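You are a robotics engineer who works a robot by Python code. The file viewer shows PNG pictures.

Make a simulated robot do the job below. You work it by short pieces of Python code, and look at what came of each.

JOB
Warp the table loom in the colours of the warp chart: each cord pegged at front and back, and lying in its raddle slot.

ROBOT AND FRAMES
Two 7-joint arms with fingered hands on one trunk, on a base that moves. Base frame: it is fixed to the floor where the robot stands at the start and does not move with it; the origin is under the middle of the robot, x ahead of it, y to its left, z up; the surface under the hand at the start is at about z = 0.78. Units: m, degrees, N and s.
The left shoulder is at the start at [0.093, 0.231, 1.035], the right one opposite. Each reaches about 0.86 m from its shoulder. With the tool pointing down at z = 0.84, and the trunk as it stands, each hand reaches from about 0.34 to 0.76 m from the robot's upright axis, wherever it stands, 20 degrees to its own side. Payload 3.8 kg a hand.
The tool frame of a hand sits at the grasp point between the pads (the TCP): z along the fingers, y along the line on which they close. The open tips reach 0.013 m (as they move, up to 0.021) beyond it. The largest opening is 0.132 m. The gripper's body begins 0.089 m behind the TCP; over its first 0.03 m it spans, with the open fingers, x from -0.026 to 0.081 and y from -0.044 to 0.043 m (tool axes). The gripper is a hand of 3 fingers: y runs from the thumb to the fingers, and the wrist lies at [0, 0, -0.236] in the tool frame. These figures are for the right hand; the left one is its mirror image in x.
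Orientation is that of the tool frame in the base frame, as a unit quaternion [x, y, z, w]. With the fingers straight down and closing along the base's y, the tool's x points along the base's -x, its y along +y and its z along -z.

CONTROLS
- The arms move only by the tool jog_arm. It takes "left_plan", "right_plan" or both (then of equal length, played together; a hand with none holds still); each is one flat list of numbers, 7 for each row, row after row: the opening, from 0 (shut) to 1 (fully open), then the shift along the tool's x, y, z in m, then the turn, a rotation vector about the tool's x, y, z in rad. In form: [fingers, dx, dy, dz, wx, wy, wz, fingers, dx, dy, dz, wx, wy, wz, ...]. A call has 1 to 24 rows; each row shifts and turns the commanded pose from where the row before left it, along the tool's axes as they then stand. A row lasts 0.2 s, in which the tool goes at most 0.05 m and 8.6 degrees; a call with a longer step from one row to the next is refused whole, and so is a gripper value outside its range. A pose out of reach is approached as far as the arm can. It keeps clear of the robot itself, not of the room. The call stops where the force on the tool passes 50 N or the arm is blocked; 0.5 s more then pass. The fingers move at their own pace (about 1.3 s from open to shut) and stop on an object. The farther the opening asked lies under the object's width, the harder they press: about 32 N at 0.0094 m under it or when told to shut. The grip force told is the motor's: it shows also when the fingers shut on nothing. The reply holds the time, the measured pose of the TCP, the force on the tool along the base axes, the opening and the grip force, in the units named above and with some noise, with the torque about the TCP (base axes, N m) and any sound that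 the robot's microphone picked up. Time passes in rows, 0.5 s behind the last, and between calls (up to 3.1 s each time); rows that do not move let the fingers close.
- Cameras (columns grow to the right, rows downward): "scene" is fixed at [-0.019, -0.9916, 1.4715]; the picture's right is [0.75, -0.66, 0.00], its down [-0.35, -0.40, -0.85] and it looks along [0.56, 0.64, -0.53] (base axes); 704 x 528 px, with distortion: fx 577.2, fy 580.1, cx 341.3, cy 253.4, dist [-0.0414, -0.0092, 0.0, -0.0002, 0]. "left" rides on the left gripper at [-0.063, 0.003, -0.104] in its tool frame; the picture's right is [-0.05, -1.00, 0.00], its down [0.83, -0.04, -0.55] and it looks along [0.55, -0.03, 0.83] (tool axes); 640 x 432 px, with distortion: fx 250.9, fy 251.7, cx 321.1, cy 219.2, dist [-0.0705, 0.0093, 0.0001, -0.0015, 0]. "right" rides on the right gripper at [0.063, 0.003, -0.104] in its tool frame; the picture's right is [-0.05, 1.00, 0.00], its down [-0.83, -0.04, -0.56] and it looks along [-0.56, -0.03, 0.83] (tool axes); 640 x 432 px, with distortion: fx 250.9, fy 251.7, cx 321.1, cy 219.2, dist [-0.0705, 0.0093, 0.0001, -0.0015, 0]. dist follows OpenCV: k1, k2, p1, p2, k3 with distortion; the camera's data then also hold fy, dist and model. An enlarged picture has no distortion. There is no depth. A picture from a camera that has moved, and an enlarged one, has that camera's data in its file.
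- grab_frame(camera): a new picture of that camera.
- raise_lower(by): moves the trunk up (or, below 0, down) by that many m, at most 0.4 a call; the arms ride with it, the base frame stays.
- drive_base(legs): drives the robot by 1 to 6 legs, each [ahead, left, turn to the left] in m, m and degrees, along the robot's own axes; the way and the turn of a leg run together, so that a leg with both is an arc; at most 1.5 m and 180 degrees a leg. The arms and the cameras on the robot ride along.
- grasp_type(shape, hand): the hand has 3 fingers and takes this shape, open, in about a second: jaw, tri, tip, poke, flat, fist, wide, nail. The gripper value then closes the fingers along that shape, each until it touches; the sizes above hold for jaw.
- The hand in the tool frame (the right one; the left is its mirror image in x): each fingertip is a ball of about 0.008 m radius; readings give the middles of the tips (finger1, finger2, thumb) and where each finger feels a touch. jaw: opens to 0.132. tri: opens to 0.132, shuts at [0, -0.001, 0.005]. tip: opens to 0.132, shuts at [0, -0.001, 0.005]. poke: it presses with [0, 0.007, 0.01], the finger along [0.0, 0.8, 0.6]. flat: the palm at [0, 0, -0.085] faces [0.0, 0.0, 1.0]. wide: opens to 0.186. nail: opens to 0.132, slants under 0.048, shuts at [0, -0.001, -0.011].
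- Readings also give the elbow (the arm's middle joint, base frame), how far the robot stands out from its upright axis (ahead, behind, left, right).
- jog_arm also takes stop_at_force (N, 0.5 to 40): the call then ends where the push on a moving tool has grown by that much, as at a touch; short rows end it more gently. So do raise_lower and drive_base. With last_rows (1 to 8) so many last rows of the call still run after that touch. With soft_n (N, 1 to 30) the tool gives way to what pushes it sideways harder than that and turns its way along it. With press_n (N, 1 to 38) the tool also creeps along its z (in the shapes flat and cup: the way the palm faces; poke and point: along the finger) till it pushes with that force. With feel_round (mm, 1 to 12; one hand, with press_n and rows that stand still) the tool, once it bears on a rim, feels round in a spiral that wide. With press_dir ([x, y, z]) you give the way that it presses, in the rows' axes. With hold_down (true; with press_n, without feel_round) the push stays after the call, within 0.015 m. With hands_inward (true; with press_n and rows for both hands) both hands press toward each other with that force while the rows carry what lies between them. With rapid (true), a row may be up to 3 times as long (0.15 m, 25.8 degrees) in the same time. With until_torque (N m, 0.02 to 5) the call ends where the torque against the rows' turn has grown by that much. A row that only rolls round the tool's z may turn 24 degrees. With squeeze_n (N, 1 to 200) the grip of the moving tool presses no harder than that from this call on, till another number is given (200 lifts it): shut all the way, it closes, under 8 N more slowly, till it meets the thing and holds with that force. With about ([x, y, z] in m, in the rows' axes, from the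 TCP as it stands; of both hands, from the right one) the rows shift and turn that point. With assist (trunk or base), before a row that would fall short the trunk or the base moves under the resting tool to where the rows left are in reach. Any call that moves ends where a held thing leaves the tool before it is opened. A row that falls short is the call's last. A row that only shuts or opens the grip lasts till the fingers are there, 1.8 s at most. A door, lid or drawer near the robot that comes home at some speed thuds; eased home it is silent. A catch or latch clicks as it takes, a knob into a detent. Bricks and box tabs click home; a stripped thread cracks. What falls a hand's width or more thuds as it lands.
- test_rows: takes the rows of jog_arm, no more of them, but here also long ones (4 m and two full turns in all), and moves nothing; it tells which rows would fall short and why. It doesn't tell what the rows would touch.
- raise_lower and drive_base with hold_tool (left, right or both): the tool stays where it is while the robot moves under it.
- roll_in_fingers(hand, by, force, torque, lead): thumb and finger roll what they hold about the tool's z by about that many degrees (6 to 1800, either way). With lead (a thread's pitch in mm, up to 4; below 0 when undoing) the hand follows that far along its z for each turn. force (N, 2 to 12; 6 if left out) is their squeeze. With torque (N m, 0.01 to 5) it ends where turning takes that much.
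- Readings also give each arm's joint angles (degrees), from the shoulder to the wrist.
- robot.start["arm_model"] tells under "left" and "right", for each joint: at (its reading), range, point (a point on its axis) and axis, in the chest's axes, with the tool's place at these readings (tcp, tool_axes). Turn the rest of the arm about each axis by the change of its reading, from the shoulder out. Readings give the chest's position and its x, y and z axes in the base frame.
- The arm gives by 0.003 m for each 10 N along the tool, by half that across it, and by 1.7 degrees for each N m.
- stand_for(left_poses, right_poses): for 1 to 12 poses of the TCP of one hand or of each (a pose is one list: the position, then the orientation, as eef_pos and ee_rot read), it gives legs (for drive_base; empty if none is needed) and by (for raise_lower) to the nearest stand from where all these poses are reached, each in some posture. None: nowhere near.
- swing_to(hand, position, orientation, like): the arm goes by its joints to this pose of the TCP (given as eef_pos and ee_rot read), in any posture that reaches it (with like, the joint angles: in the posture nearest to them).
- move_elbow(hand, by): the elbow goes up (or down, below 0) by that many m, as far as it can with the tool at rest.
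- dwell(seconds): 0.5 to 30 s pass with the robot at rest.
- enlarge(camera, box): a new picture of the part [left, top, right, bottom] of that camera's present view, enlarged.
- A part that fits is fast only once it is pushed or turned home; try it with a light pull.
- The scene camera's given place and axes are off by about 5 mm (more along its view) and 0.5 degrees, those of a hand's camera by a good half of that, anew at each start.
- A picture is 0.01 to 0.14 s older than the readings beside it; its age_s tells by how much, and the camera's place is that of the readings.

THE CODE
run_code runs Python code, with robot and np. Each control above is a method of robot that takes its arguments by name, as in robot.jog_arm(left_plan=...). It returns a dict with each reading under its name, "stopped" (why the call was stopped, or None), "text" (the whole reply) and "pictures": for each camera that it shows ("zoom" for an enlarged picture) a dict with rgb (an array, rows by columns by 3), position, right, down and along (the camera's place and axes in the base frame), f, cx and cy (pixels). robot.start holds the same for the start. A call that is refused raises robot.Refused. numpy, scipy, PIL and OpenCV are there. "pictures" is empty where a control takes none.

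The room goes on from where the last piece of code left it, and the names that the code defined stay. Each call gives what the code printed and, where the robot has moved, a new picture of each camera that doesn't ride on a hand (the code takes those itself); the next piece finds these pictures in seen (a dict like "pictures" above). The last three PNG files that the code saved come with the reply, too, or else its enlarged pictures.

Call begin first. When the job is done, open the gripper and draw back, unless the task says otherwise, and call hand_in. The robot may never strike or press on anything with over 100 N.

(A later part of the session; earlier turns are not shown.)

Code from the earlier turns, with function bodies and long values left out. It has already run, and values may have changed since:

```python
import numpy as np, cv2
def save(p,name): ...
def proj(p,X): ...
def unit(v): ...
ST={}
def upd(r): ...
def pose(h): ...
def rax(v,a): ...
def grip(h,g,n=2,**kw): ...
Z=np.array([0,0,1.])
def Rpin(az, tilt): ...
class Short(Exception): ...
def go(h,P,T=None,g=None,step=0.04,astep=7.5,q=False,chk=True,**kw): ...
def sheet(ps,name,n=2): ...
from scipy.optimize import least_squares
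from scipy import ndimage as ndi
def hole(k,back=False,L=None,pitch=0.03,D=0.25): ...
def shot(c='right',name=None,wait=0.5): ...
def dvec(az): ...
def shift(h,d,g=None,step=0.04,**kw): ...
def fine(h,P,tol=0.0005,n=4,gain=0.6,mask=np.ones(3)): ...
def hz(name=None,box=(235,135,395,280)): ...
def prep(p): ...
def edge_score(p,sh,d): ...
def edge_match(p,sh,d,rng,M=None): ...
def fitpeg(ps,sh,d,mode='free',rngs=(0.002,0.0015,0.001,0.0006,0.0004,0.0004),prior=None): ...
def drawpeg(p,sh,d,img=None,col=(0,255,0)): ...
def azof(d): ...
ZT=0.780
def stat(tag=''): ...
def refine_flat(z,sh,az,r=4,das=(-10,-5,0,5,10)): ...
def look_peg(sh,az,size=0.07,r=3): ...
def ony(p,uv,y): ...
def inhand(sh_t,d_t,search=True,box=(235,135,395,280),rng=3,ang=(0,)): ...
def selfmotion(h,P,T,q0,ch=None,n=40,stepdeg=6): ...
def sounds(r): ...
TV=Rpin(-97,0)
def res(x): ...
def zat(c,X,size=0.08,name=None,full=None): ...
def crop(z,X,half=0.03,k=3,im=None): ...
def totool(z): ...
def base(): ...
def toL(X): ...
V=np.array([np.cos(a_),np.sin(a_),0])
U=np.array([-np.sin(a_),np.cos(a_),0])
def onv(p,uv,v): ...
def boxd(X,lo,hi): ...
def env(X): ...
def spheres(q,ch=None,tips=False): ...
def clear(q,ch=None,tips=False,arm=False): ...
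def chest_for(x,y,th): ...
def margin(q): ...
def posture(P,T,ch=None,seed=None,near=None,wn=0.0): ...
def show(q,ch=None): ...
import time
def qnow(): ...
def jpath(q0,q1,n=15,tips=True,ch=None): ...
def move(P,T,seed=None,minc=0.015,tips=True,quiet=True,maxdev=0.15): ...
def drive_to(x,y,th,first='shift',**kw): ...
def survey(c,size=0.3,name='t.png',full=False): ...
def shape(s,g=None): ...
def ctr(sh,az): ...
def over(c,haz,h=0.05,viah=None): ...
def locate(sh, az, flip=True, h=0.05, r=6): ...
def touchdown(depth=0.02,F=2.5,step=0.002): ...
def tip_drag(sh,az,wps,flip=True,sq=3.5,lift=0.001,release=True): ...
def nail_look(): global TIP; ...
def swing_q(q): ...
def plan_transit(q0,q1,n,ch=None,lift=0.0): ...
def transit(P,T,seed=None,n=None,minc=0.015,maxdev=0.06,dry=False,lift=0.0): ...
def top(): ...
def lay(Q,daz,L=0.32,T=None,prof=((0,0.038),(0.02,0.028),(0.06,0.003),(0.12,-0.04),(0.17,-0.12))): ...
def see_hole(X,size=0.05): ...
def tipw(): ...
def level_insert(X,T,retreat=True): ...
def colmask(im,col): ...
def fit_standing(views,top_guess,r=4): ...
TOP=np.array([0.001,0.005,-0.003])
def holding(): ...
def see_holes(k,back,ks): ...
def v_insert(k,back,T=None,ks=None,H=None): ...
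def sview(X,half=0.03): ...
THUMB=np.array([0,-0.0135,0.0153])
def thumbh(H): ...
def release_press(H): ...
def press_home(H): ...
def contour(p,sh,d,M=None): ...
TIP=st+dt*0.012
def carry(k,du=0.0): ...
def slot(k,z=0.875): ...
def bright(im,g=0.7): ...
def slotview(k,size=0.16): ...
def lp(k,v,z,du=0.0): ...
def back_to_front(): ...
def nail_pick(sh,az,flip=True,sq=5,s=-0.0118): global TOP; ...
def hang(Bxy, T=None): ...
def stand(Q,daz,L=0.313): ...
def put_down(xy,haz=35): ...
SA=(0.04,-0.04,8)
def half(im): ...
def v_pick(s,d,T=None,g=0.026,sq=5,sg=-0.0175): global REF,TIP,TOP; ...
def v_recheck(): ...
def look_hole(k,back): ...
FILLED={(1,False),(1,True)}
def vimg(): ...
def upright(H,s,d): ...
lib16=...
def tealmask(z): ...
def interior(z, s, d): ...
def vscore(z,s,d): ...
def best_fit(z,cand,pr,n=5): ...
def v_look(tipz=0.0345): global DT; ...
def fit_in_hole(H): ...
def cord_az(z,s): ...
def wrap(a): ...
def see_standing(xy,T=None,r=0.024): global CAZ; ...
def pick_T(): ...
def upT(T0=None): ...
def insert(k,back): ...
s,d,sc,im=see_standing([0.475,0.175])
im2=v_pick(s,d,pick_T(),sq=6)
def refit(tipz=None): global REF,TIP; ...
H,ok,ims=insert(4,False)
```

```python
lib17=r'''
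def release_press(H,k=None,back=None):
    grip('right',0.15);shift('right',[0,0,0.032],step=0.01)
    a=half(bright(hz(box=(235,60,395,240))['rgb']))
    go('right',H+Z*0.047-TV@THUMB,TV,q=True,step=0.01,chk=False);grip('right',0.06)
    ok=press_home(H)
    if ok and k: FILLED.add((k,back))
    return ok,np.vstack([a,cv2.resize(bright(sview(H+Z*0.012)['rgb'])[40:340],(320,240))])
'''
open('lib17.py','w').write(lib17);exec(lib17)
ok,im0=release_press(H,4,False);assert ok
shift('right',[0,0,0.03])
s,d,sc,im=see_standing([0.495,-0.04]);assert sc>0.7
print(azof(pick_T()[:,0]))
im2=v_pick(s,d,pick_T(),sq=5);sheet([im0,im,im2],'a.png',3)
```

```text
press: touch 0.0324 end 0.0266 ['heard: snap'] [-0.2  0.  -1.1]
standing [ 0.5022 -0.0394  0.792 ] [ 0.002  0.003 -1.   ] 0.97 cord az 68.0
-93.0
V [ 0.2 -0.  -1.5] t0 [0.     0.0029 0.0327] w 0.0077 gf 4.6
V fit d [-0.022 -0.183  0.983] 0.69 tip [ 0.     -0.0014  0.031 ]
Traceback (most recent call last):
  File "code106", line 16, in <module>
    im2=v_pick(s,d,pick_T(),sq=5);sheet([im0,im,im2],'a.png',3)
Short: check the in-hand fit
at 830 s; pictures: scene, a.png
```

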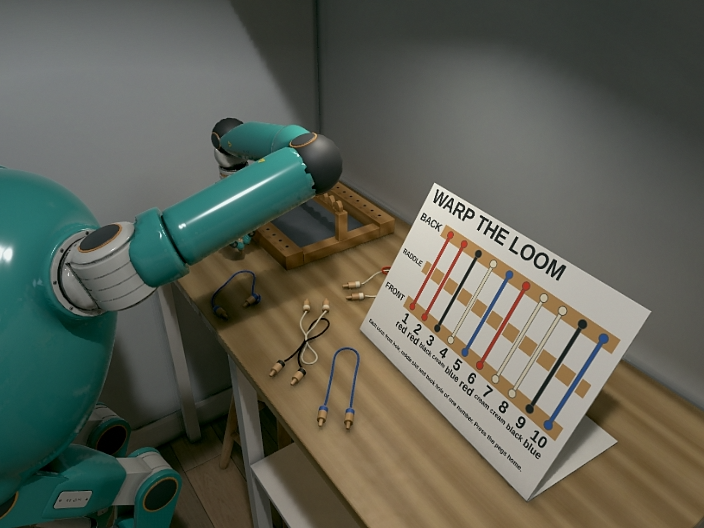

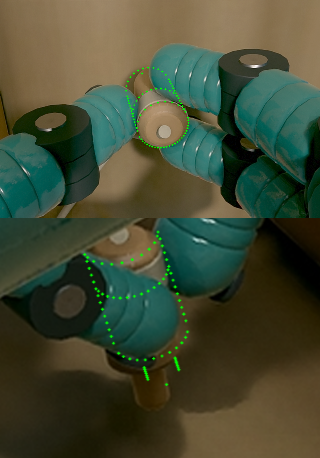

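```python
z=vimg();p,R=pose('right');ims=[bright(z['rgb'])];Vs=[]
for a_ in (-97,-165):
    go('right',[0.50,-0.06,0.845],Rpin(a_,0),q=True,step=0.02);upd(robot.dwell(seconds=0.5));p,R=pose('right')
    c=sview(p-Z*0.022);c['tool']=(p,R);Vs.append(c);ims.append(drawpeg(c,p+R@np.array([0,0.003,0.0207]),R[:,2],bright(c['rgb'])))
sheet(ims,'a.png',3);print(ST['right_fingertips'],ST['right_touch'])
```

```text
[[0.0118, 0.01, 0.0052], [-0.0111, 0.0109, 0.0053], [0.0004, -0.0095, 0.0034]] [[0.0061, 0.0069, 0.004], [-0.0073, 0.0079, 0.0041], [-0.001, -0.0022, 0.0045]]
at 834 s; pictures: scene, a.png
```

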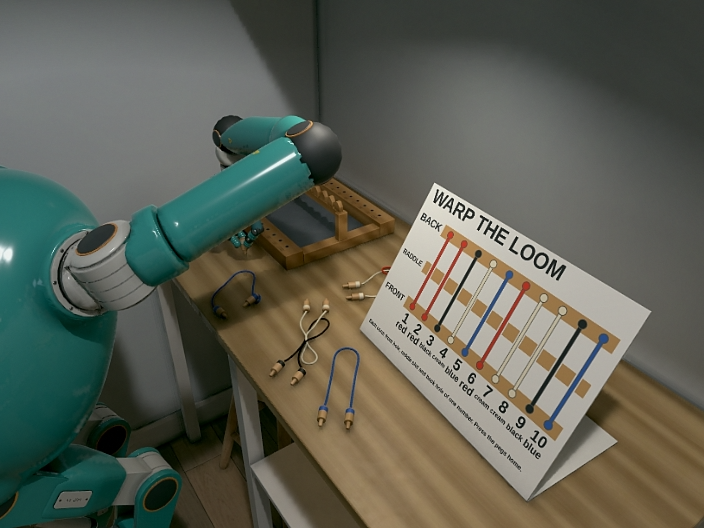

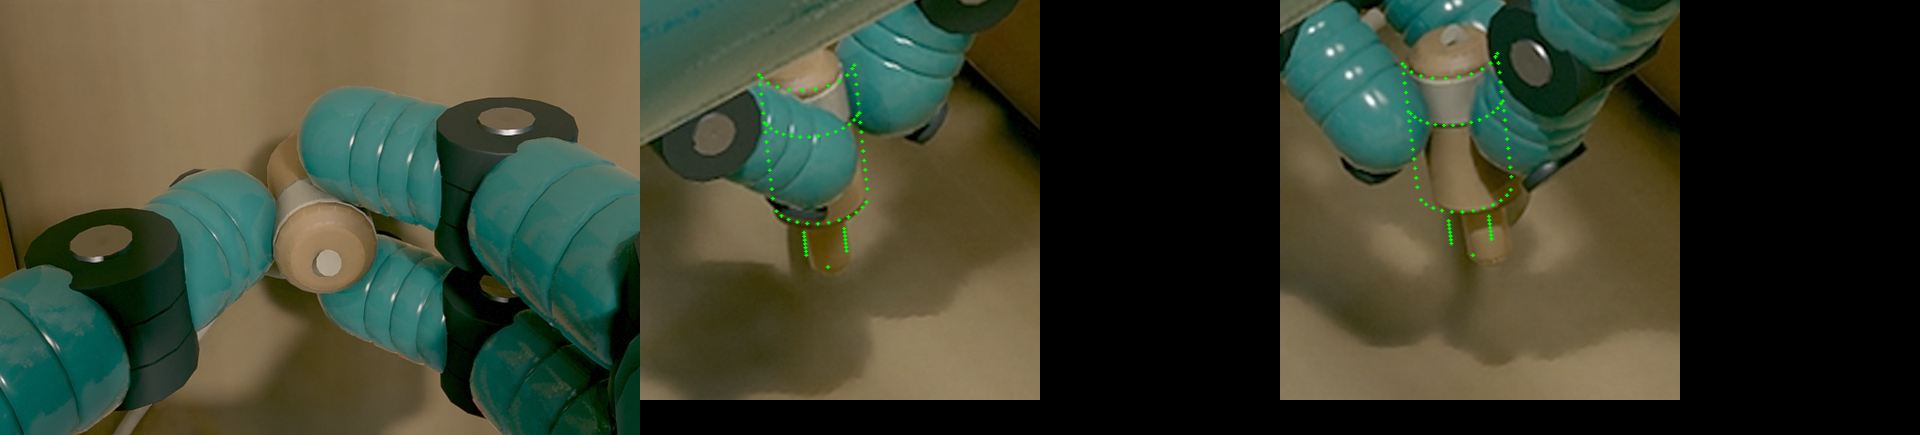

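```python
lib18=r'''
def joint_fit(zh,Vs,tipz):
    views=[totool(zh)]+[totool(v) for v in Vs]
    for v in views[1:]:
        v.pop('_g',None);ch,_=prep(v);v['_g']=(ch,cv2.dilate(cv2.morphologyEx(tealmask(v).astype(np.uint8),cv2.MORPH_OPEN,np.ones((3,3),np.uint8)),np.ones((5,5),np.uint8)))
    nv=len(views)
    def un(x):
        d=unit([x[3]*0.03,x[4]*0.03,1]);g=x[:3]*1e-3;s=g+d*0.0175
        return s,d,[np.zeros(3)]+[(views[i+1]['right']*x[5+2*i]+views[i+1]['down']*x[6+2*i])*1e-3 for i in range(nv-1)]
    gz=(tipz-0.0295)*1000;out=[]
    # top from the hand view, then the lean from all views
    cand=[]
    for gx in np.arange(-2.4,2.5,0.6):
        for gy in np.arange(0,7.1,0.6):
            for ty in(-4,-2,0):
                x=np.r_[gx,gy,gz,0,ty,np.zeros(2*nv-2)];s,d,_=un(x);cand.append((vscore(views[0],s,d),x))
    x0=max(cand,key=lambda c:c[0])[1];s,d,_=un(x0);tp=s-d*0.0235;cand=[]
    for tx in np.arange(-4,4.1,1):
        for ty in np.arange(-8,4.1,1):
            d=unit([tx*0.03,ty*0.03,1]);s=tp+d*0.0235;tot=edge_score(views[0],s,d);offs=[]
            for v in views[1:]:
                b=max((edge_score(v,s+(v['right']*a+v['down']*c)*1e-3,d)-0.001*(a*a+c*c),a,c) for a in np.arange(-1.8,1.9,0.45) for c in (-1.2,-0.6,0,0.6,1.2));tot+=1.5*b[0];offs+=list(b[1:])
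            cand.append((tot,np.r_[(s-d*0.0175)*1000,tx,ty,offs]))
    x=max(cand,key=lambda c:c[0])[1]
    for rng in (0.0007,0.0005,0.0004):
        s,d,o=un(x);ms=[edge_match(v,s+oo,d,rng) for v,oo in zip(views,o)]
        def res(x):
            s2,d2,o2=un(x);r=[]
            for v,oo,o0,(q,n,w,sc) in zip(views,o2,o,ms):
                X,_=contour(v,s2+oo,d2)
                if len(X)!=len(q): X=contour(v,s+o0,d)[0]+(s2+oo-s-o0)
                r.append(((proj(v,X)-q)*n).sum(1)/sc*1000*w)
            r.append(np.r_[(x[2]-gz)*1.0,x[5:]*0.25]);return np.concatenate(r)
        x=least_squares(res,x,loss='cauchy',f_scale=0.15,max_nfev=20).x
    s,d,o=un(x);print('joint d',d.round(3),'tip',s+d*0.012,'offs',x[5:].round(1))
    return s,d,[drawpeg(v,s+oo,d,bright(v['rgb'])) for v,oo in zip(views,o)]
def measure_held(tipz,at=(0.50,-0.08,0.85),yaws=(-165,-97)):
    global TIP,DT,REF
    Vs=[]
    for a_ in yaws:
        go('right',at,Rpin(a_,0),q=True,step=0.02);upd(robot.dwell(seconds=0.5));p,R=pose('right')
        c=sview(p-Z*0.02);c['tool']=(p,R);Vs.append(c)
    s,d,ims=joint_fit(vimg(),Vs,tipz);TIP=s+d*0.012;DT=d;REF=(s,d,hz(box=(262,150,372,260))['rgb'])
    return np.hstack([ims[0][20:420,130:490]]+ims[1:])
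'''
open('lib18.py','w').write(lib18);exec(lib18)
t0=time.time();save(measure_held(0.0327),'a.png');print(time.time()-t0)
```

```text
joint d [ 0.009 -0.079  0.997] tip [-0.0004  0.0013  0.032 ] offs [1.4 1.7 1.3 0.7]
52.72783708572388
at 838 s; pictures: scene, a.png
```

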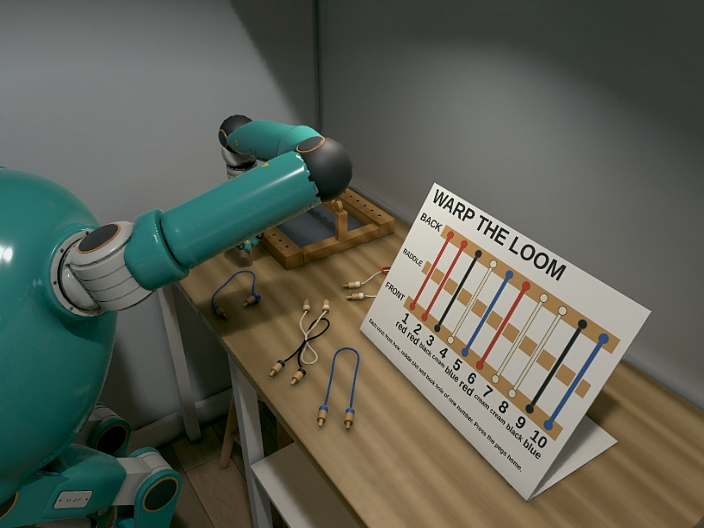

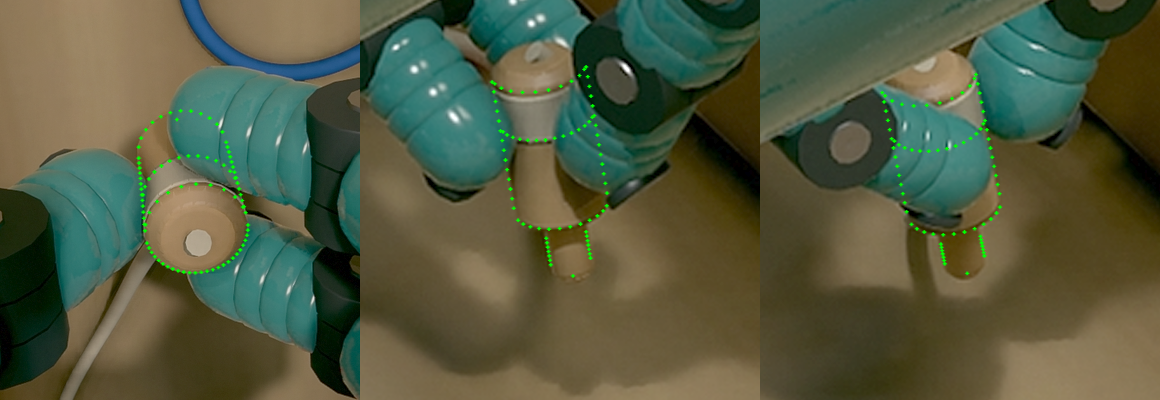

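```python
lib19=r'''
def lp(k,v,z,du=0.0): X=hole(k)+V*v+U*du;X[2]=z;return X
def to_back(k,SBk,du=-0.006):
    p=pose('right')[0];go('right',[p[0],p[1],0.90],TV,step=0.02,q=True);holding()
    transit(lp(k,-0.04,1.0),rax(U,-20)@TV);holding()
    drive_to(0.09,-0.04,min(28,SBk[2]),first='turn',hold_tool='right');holding()
    go('right',lp(k,0.06,1.05),rax(U,-28)@TV,step=0.015,astep=4,q=True);holding()
    drive_to(*SBk,first='turn',hold_tool='right');holding();print(show(qnow()))
    arc(k,du)
def arc(k,du=-0.006):
    for v,z,t in ((0.16,1.06,32),(0.21,1.035,27),(0.245,1.0,18),(0.25,0.96,8),(0.248,0.92,0)):
        go('right',lp(k,v,z,du),rax(U,-t)@TV,step=0.008,astep=3,q=True);holding()
        if clear(qnow())[0]<0.008: print(show(qnow()));raise Short('clearance')
    print(show(qnow()))
'''
open('lib19.py','w').write(lib19);exec(lib19)
def plan_back(k,SBk):
    for st_,P,t in ((SA,lp(k,-0.04,1.0),20),((0.09,-0.04,28),lp(k,-0.04,1.0),20),((0.09,-0.04,28),lp(k,0.06,1.05),28),(SBk,lp(k,0.06,1.05),28),(SBk,lp(k,0.16,1.06),32),(SBk,lp(k,0.245,1.0),18),(SBk,lp(k,0.248,0.92),0),(SBk,lp(k,0.25,0.85),0)):
        ch=chest_for(*st_);print('  ',show(posture(P,rax(U,-t)@TV,ch),ch))
plan_back(4,(0.105,-0.04,42))
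```

```text
[150  36 -83  84 -81  96  94] m19 elbow [ 0.45 -0.21  1.19] arm (0.13, 'fore', 'shelf') all (0.122, 'hand0', 'shelf')
   [153  62 -85 112 -74 100 115] m15 elbow [ 0.56 -0.2   1.2 ] arm (0.098, 'upper', 'shelf') all (0.098, 'upper', 'shelf')
   [157  65 -92  99 -83 101  98] m13 elbow [ 0.55 -0.22  1.21] arm (0.066, 'fore', 'shelf') all (0.056, 'hand0', 'shelf')
   [161  84 -95 114 -81 109 105] m6 elbow [ 0.6  -0.21  1.19] arm (0.067, 'fore', 'shelf') all (0.056, 'hand0', 'shelf')
   [ 160   86 -100  102  -93  104   89] m10 elbow [ 0.61 -0.22  1.18] arm (0.066, 'fore', 'shelf') all (0.05, 'hand0', 'shelf')
   [147  85 -98  78 -87  96  70] m18 elbow [ 0.63 -0.2   1.15] arm (0.1, 'fore', 'shelf') all (0.035, 'hand10', 'backwall')
   [ 145   79 -115   62  -64   90   56] m25 elbow [ 0.63 -0.17  1.14] arm (0.07, 'fore', 'backwall') all (0.015, 'hand10', 'backwall')
   [ 131   81 -104   67  -70   85   59] m30 elbow [ 0.65 -0.18  1.1 ] arm (0.067, 'fore', 'backwall') all (0.013, 'hand10', 'backwall')
at 838 s; pictures: none, as the robot has not moved
```

```python
to_back(4,(0.105,-0.04,42))
o,im=v_recheck();sheet([slotview(4,0.22),im],'a.png')
```

```text
base [0.091, -0.0404, 27.8] chest z 1.0121
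base [0.1043, -0.0402, 41.8] chest z 1.0113
[154  83 -86 113 -83 112 105] m3 elbow [ 0.61 -0.2   1.18] arm (0.07, 'fore', 'shelf') all (0.057, 'hand0', 'shelf')
[130  80 -90  62 -76  98  59] m17 elbow [ 0.64 -0.17  1.11] arm (0.069, 'fore', 'backwall') all (0.015, 'hand10', 'backwall')
top shift px (-3, -1, 0.82) w 0.0077
at 861 s; pictures: scene, a.png
```

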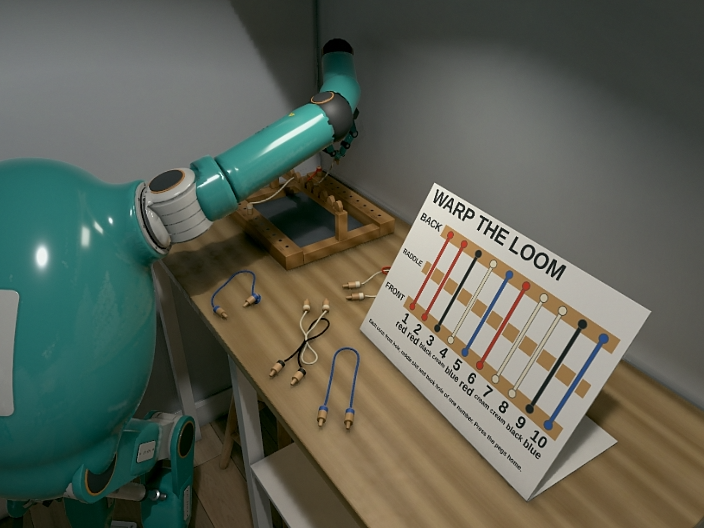

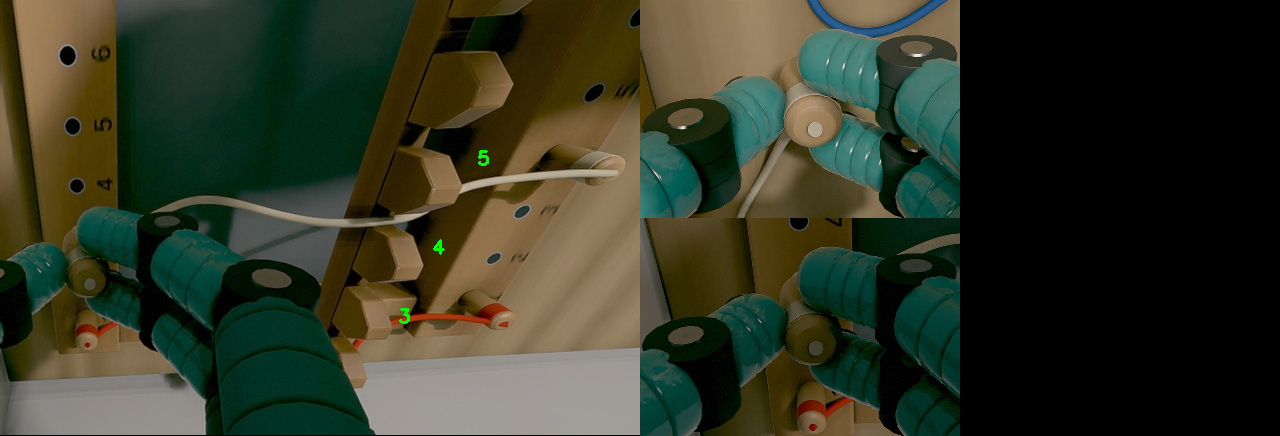

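```python
def slotview(k,size=0.2):
    A=shot();z=zat('right',slot(k,0.88),size,None,A);im=bright(z['rgb'])
    for j in (k-1,k,k+1):
        if 1<=j<=10:
            a=proj(z,slot(j,0.875)+V*0.006).astype(int);b=a+np.array([-45,0]);cv2.line(im,tuple(a),tuple(b),(0,255,0),1)
            cv2.putText(im,str(j),(int(b[0])-22,int(b[1])+5),0,0.55,(0,255,0),2)
    return im
a=slotview(4)
H,ok,ims=insert(4,True);print(ok)
sheet([a,np.hstack(ims)],'a.png',2)
```

```text
top shift px (-3, -1, 0.83) w 0.0077
hole offsets [[-1.2, -0.1, -0.2], [-1.3, -0.4, -0.2]]
align [0.9 0.6 0.3] tip [-0.5  0.4 -6.1] [0.3, 0.4, 2.9]
top shift px (2, 8, 0.78) w 0.008
True
Traceback (most recent call last):
  File "code111", line 11, in <module>
    sheet([a,np.hstack(ims)],'a.png',2)
             ~~~~~~~~~^^^^^
ValueError: all the input array dimensions except for the concatenation axis must match exactly, but along dimension 0, the array at index 0 has size 436 and the array at index 1 has size 458
at 873 s; pictures: scene, 1223_zoom.png, 1225_zoom.png, 1226_zoom.png
```

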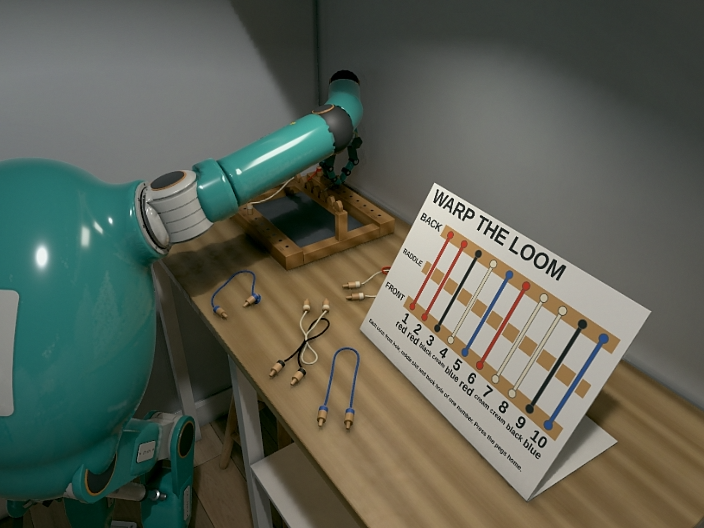

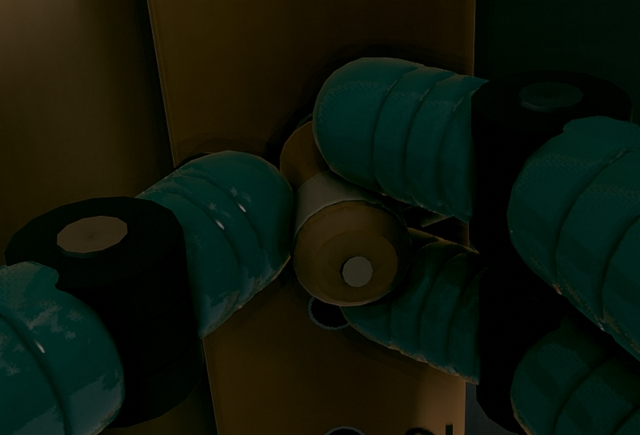

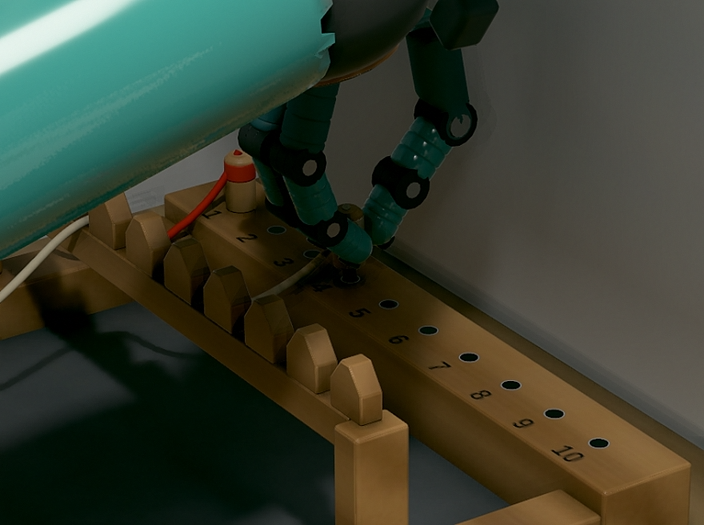

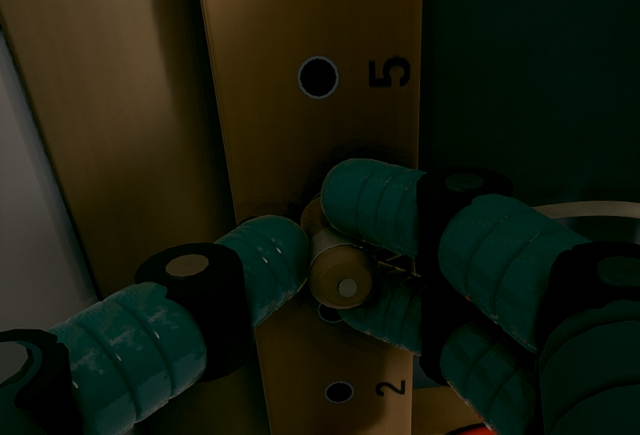

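```python
ok,im0=release_press(H,4,True);print(ok)
go('right',lp(4,0.2,0.96,-0.02),rax(U,-10)@TV,step=0.02,q=True)
sheet([slotview(4,0.3),im0],'a.png')
def back_to_front(st_=None):
    transit([0.70,0.03,0.97],rax(U,-15)@TV)
    drive_to(0.09,-0.04,25,first='turn',hold_tool='right')
    transit([0.58,0.0,0.96],rax(U,-10)@TV)
    drive_to(*(st_ or SA),first='shift',hold_tool='right')
assert ok
back_to_front()
grip('right',1.0);transit([0.45,-0.17,0.92],Rpin(-90,20))
z=survey([0.44,-0.17],0.3,full=True)
```

```text
press: touch 0.0337 end 0.0262 ['heard: snap'] [ 0.5 -0.3  1.4]
True
base [0.09, -0.039, 25.0] chest z 1.0122
base [0.0376, -0.0406, 8.0] chest z 1.0113
at 901 s; pictures: scene, a.png, t.png
```

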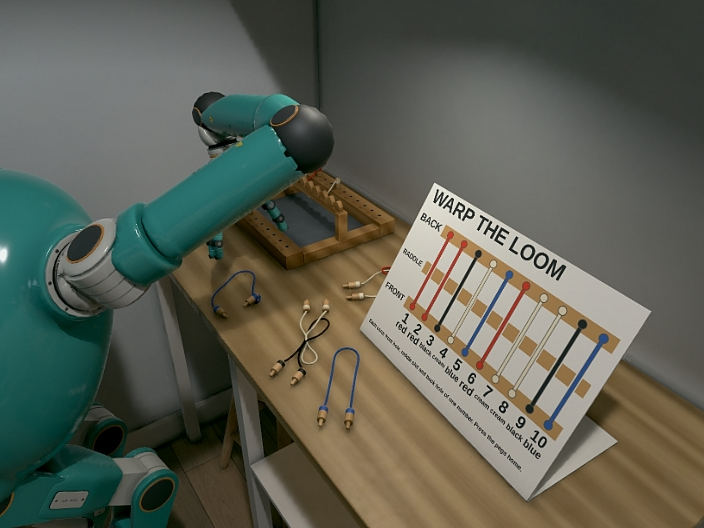

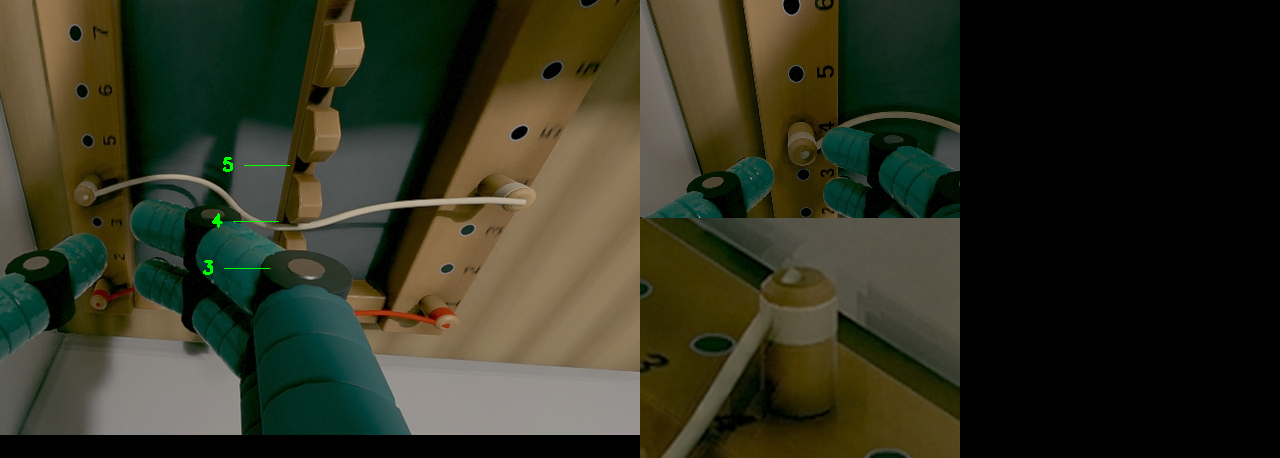

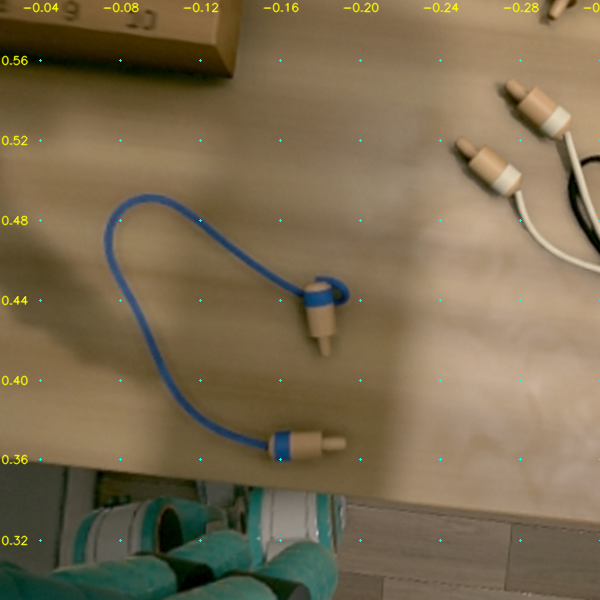

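```python
drive_to(-0.03,-0.04,-3,hold_tool='right')
shape('tip',0.35)
transit([0.38,-0.17,0.9],Rpin(90,0))
sh,az,sc,im=locate([0.368,-0.181],-88,flip=True);save(im,'a.png');assert sc>0.6
tip_drag(sh,az,[(0.374,-0.21,-75),(0.405,-0.235,-70),(0.412,-0.26,-88)],flip=True)
transit([0.42,-0.24,0.88],Rpin(0,0));grip('right',0.8)
z=survey([0.42,-0.23],0.24,full=True)
```

```text
base [-0.0241, -0.0387, -3.2] chest z 1.0112
peg [ 0.3714 -0.1802] -87.3 0.94
pinch p [ 0.372  -0.1691  0.7962] F [0.0, -0.7, 1.5] w 0.0087 gf 2.7 tipz [0.011  0.0089 0.0122] touch [[0.0109, 0.0053, 0.0069], [-0.0097, 0.0067, 0.0071], [-0.0003, -0.0064, 0.007]] 
dragged p [ 0.4096 -0.2614  0.7979] F [-0.9, 1.3, 2.6] w 0.0078 gf 3.6 tipz [0.0127 0.0126 0.0136] touch [[0.0103, 0.0061, 0.008], [-0.0134, 0.0061, 0.0093], [0.0011, -0.0044, 0.0091]]
at 929 s; pictures: scene, a.png, t.png
```

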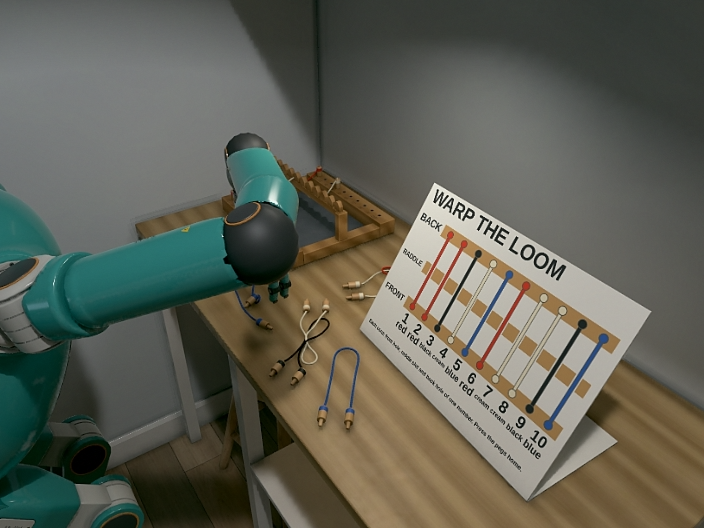

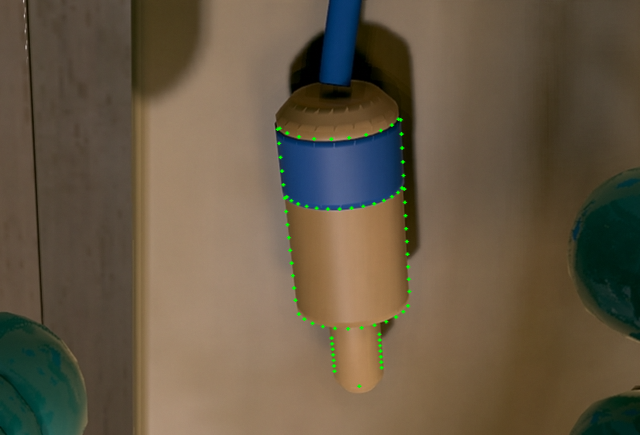

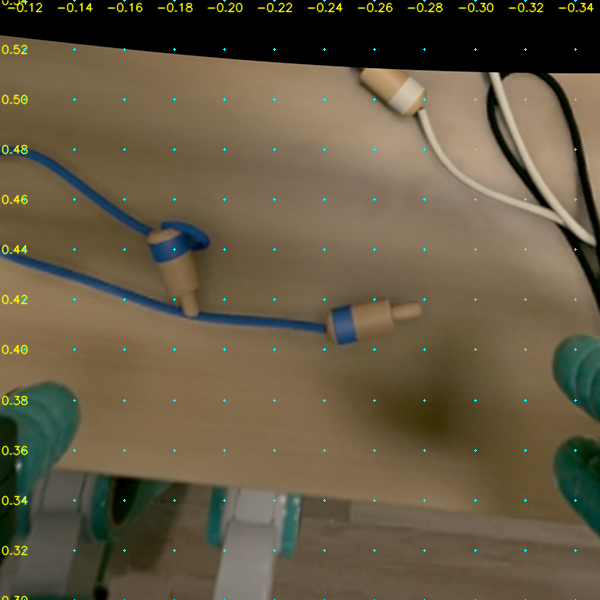

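```python
lib20=r'''
S1=(0.505,-0.04);APUT=(0.48,0.14)
def stage_pick(sh,az,flip):
    shape('nail',0.3);sh,az,sc,im=locate(sh,az,flip=flip,h=0.04)
    if sc<0.55: save(im,'a.png');raise Short('poor peg fit')
    return np.vstack([half(im),nail_pick(sh,az,flip=flip)])
def stage_stand():
    T=pose('right')[1];go('right',np.array([S1[0],S1[1],1.175])-T@TOP,T,step=0.012,q=True);holding()
    drive_to(*SA,hold_tool='right');holding()
    stand(S1,95);put_down(APUT,-97)
    s,d,sc,im=see_standing(S1)
    if sc<0.7 or d[2]>-0.995: save(im,'a.png');raise Short('not standing')
    return s,d,im
def v_grab(s,d,sq=4.5,g=0.026,sg=-0.0175):
    global TOP
    T=pick_T();shape('tip',0.2);c=s+d*sg;Pt=c-T@np.array([0.0,0.0028,0.0047])
    go('right',Pt+Z*0.024,T,q=True,step=0.02);fine('right',Pt+Z*0.022,tol=0.0008)
    go('right',Pt,None,step=0.005,q=True,chk=False);e=fine('right',Pt,tol=0.0006,n=3)
    grip('right',0.085,n=1,squeeze_n=sq);grip('right',g,squeeze_n=sq)
    p,R=pose('right');t0=R.T@(s+d*0.012-p);TOP=np.array([0,0.004,-0.003])
    shift('right',[0,0,0.03],step=0.005);upd(robot.dwell(seconds=1.0))
    print('V',e,'t0',t0,'w',ST['right_width'],'gf',ST['right_grip_force']);holding()
    im=measure_held(t0[2])
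    if np.linalg.norm(TIP-t0)>0.0045 or DT[2]<0.985: save(im,'a.png');raise Short('check the in-hand fit')
    return im
def stage_front(k,s,d,S2):
    im=v_grab(s,d);save(im,'v.png')
    hang(APUT);stand(S2,azof(hole(k)-np.array([*S2,0])))
    transit(hole(k)-TV@TIP+Z*0.05,TV);holding()
    H,ok,ims=insert(k,False)
    if not ok: sheet(ims,'a.png');raise Short('check the insertion')
    ok,im0=release_press(H,k,False);sheet(ims+[im0],'a.png',3)
    if not ok: raise Short('no snap')
    shift('right',[0,0,0.03])
def stage_back1(k,S2,SBk):
    s,d,sc,im=see_standing(S2)
    if sc<0.7 or d[2]>-0.995: save(im,'a.png');raise Short('not standing')
    save(v_grab(s,d),'v.png');to_back(k,SBk)
    o,im=v_recheck();sheet([slotview(k,0.22),im],'b.png')
def stage_back2(k):
    H,ok,ims=insert(k,True)
    if not ok: sheet(ims,'a.png');raise Short('check the insertion')
    ok,im0=release_press(H,k,True)
    go('right',lp(k,0.2,0.96,-0.02),rax(U,-10)@TV,step=0.02,q=True)
    sheet([slotview(k,0.3),np.hstack([ims[1],im0])],'a.png')
    if not ok: raise Short('no snap')
'''
open('lib20.py','w').write(lib20);exec(lib20)
im=stage_pick([0.413,-0.267],-80,False)
hang([0.44,-0.18]);s,d,im2=stage_stand();sheet([im,im2],'a.png')
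```

```text
peg [ 0.4133 -0.2664] -77.9 0.78
nail [-0.3  0.7  3.5] [0.008  0.0081 0.011 ] w 0.0105 5.6 None
base [0.0386, -0.0389, 8.2] chest z 1.0107
right t 971.3 p [ 0.5078 -0.0478  1.122 ] z [ 0.334  0.556 -0.761] y [-0.943  0.2   -0.267] F [0.9, 0.1, 0.2] w 0.0 gf 3.5 q [148.5, 80.7, -66.8, 114.5, -66.1, 74.6, 90.9] stop stopped in row 10 (right hand): the held thing left the tool; the commanded pose is now the measured one
Traceback (most recent call last):
  File "code114", line 51, in <module>
    hang([0.44,-0.18]);s,d,im2=stage_stand();sheet([im,im2],'a.png')
                               ~~~~~~~~~~~^^
  File "code78", line 5, in holding
    assert ST['right_width']>(0.007 if ST['right_shape']=='nail' else 0.002) and not ST['stopped'],('lost?',ST['right_width'],ST['stopped'])
           ^^^^^^^^^^^^^^^^^^^^^^^^^^^^^^^^^^^^^^^^^^^^^^^^^^^^^^^^^^^^^^^^^^^^^^^^^^^^^^^^^^^^^^^
AssertionError: ('lost?', 0.0, None)
at 978 s; pictures: scene, 1284_zoom.png, 1297_zoom.png
```

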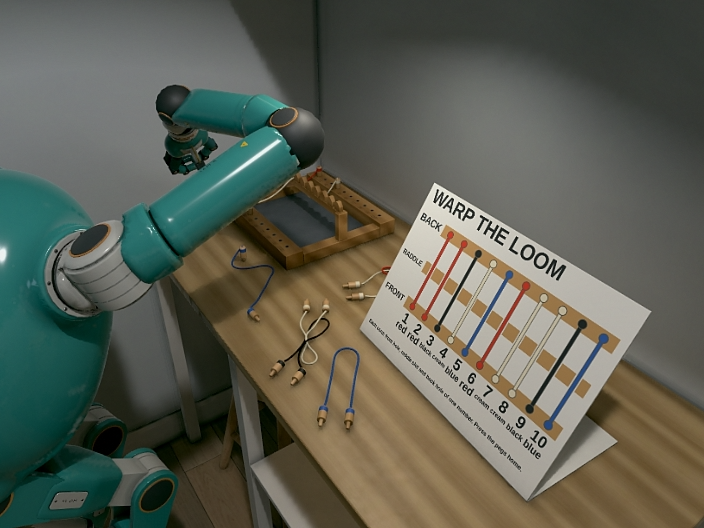

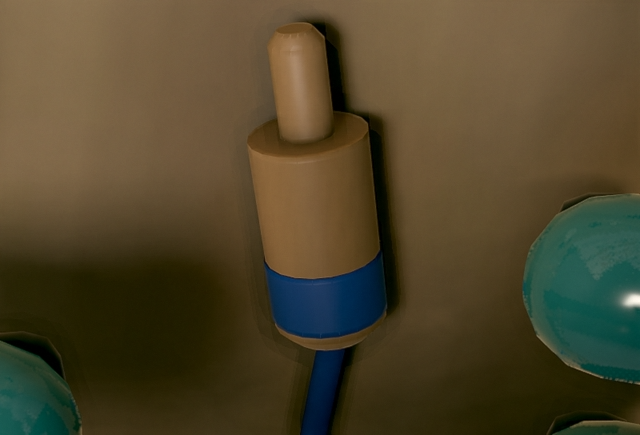

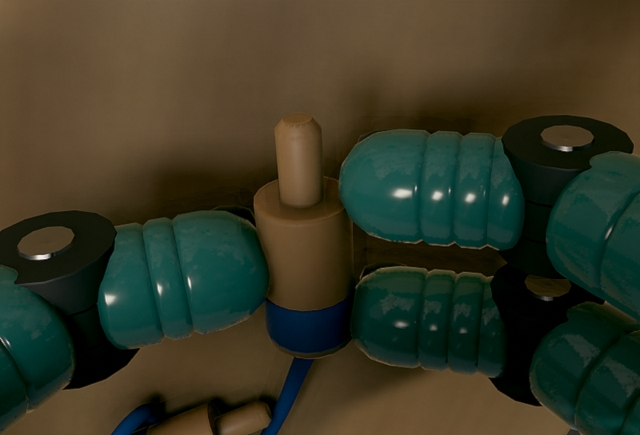

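```python
transit([0.5,-0.06,0.92],TV);shape('tip',1.0)
transit([0.46,-0.16,0.92],Rpin(-90,20));z=survey([0.46,-0.14],0.3,full=True)
s,d,sc,im=see_standing(S1);save(im,'a.png')
```

```text
standing [ 0.5049 -0.0392  0.792 ] [ 0.006  0.    -1.   ] 0.91 cord az 136.0
at 989 s; pictures: scene, t.png, a.png
```

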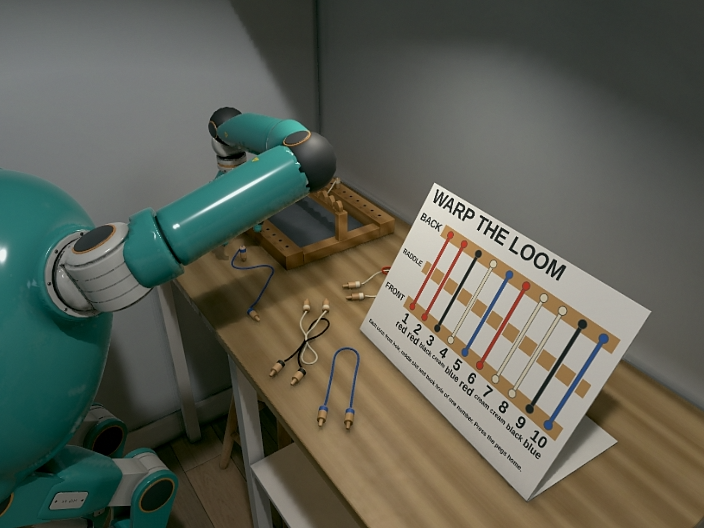

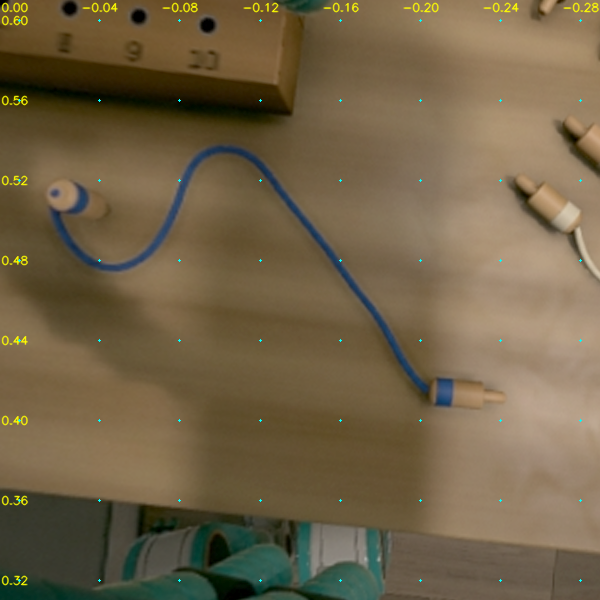

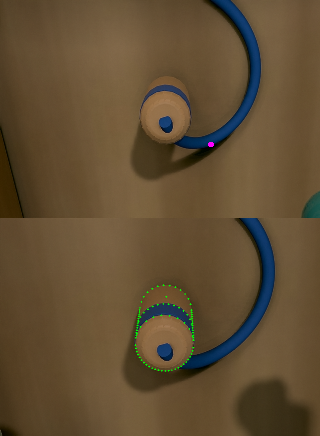

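```python
def stage_front(k,s,d,S2,A=None):
    im=v_grab(s,d);save(im,'v.png')
    hang(APUT if A is None else A);stand(S2,azof(hole(k)-np.array([*S2,0])))
    transit(hole(k)-TV@TIP+Z*0.05,TV);holding()
    H,ok,ims=insert(k,False)
    if not ok: sheet(ims,'a.png');raise Short('check the insertion')
    ok,im0=release_press(H,k,False);sheet(ims+[im0],'a.png',3)
    if not ok: raise Short('no snap')
    shift('right',[0,0,0.03])
CAZ=120
stage_front(5,s,d,(0.48,-0.09),A=(0.47,-0.10))
```

```text
V [ 1.4 -0.1  0.9] t0 [-0.0008  0.0037  0.0349] w 0.0066 gf 4.6
joint d [-0.002 -0.055  0.998] tip [0.0009 0.0015 0.0339] offs [ 2.3 -1.   0.   0.8]
top shift px (1, -1, 0.93) w 0.0048
hole offsets [[-0.2, -0.0, -0.2], [-0.3, -0.2, -0.2]]
align [-0.2  0.1  0.3] tip [-0.4  0.6 -3.1] [-0.3, 0.4, 1.6]
top shift px (0, 1, 0.93) w 0.0049
press: touch 0.0332 end 0.0256 ['heard: snap'] [ 0.2 -0.6  1. ]
at 1055 s; pictures: scene, v.png, a.png
```

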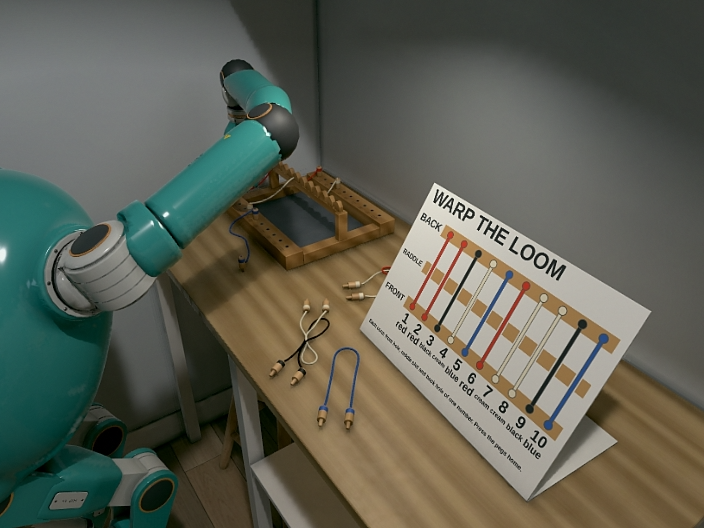

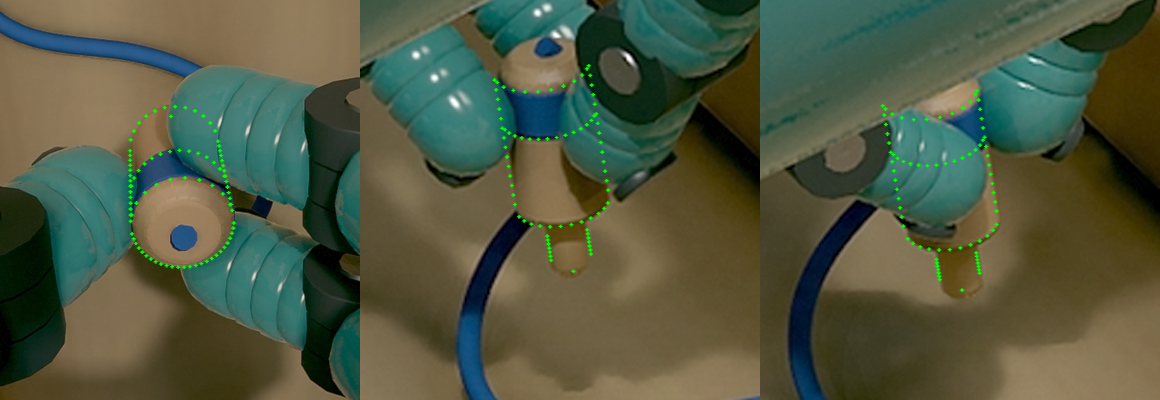

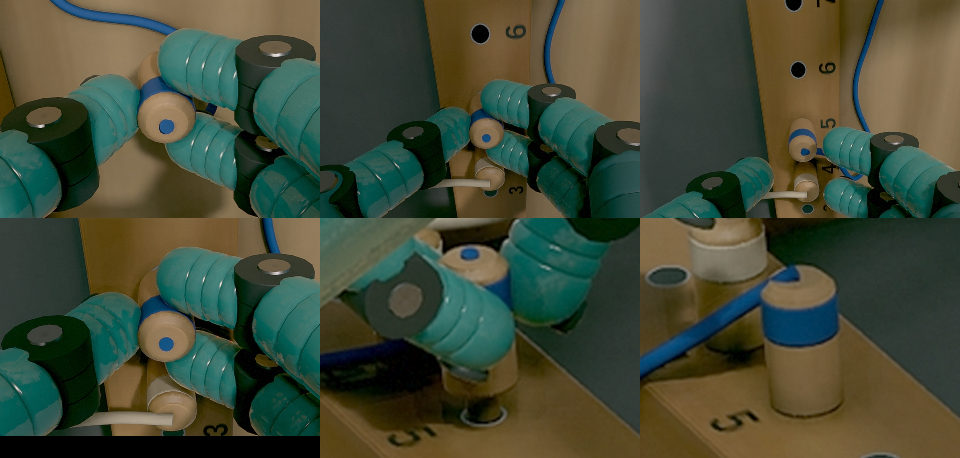

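```python
stage_back1(5,(0.48,-0.09),(0.105,-0.04,38))
```

```text
standing [ 0.4822 -0.0734  0.7938] [ 0.001  0.012 -1.   ] 0.98 cord az 44.0
V [ 0.2  0.6 -0.6] t0 [0.0002 0.0031 0.0336] w 0.0089 gf 4.4
joint d [-0.059  0.095  0.994] tip [-0.0043  0.0041  0.0334] offs [-0.6 -1.3 -0.8  0.3]
Traceback (most recent call last):
  File "code117", line 2, in <module>
    stage_back1(5,(0.48,-0.09),(0.105,-0.04,38))
    ~~~~~~~~~~~^^^^^^^^^^^^^^^^^^^^^^^^^^^^^^^^^
Short: check the in-hand fit
at 1079 s; pictures: scene, a.png
```

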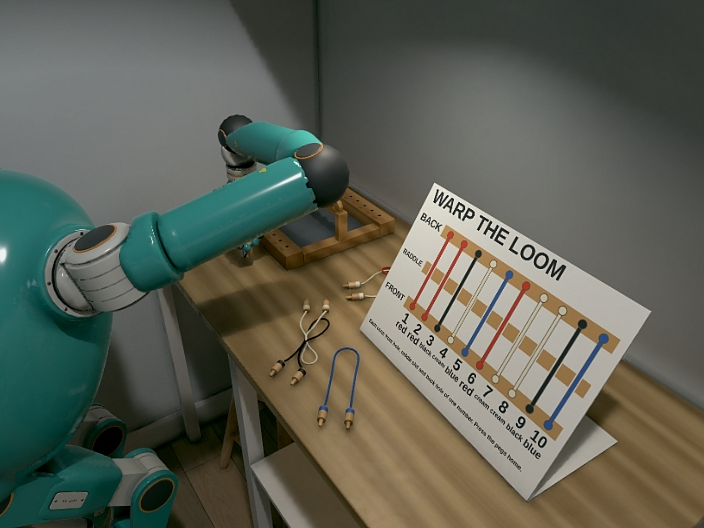

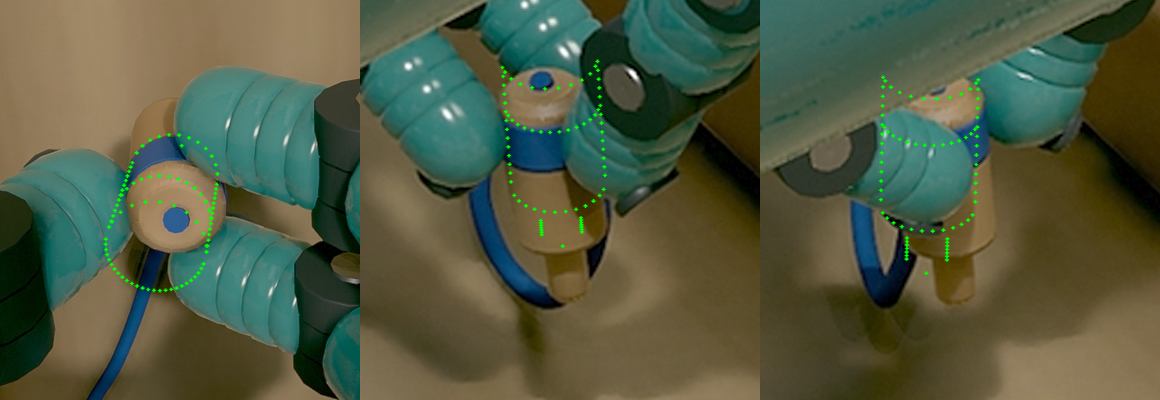

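```python
def fit_standing(views,top_guess,r=4):
    best=None
    for dx in np.arange(-r,r+0.1,0.7):
        for dy in np.arange(-r,r+0.1,0.7):
            s=np.array([top_guess[0]+dx*1e-3,top_guess[1]+dy*1e-3,ZT+0.012]);sc=sum(edge_score(v,s,-Z) for v in views)
            if best is None or sc>best[0]: best=(sc,s)
    pr=lambda s,d: np.array([((s+d*0.012)[2]-ZT)*1000*12.0,d[0]*6,d[1]*6])
    return fitpeg(views,best[1],-Z,rngs=(0.001,0.0007,0.0005,0.0004),prior=pr)
def restand(xy,tipz):
    go('right',[xy[0],xy[1],ZT+tipz+0.006],upT() if False else TV,step=0.01,q=True)
    touchdown(0.0075,1.5,0.001);stat()
    grip('right',0.075);upd(robot.dwell(seconds=0.5));grip('right',0.2);shift('right',[0,0,0.04],step=0.008)
restand((0.49,-0.085),0.0365)
s,d,sc,im=see_standing((0.49,-0.085));save(im,'a.png')
```

```text
p [ 0.4882 -0.0853  0.8161] F [-0.1, -0.5, 0.5] w 0.0089 gf 4.8 tipz [0.0317 0.032  0.0332] touch [[0.0061, 0.0071, 0.0043], [-0.0061, 0.0052, 0.0044], [0.0007, -0.0044, 0.0037]] 
standing [ 0.4871 -0.0865  0.792 ] [ 0.     0.012 -1.   ] 0.98 cord az 80.0
at 1091 s; pictures: scene, a.png
```

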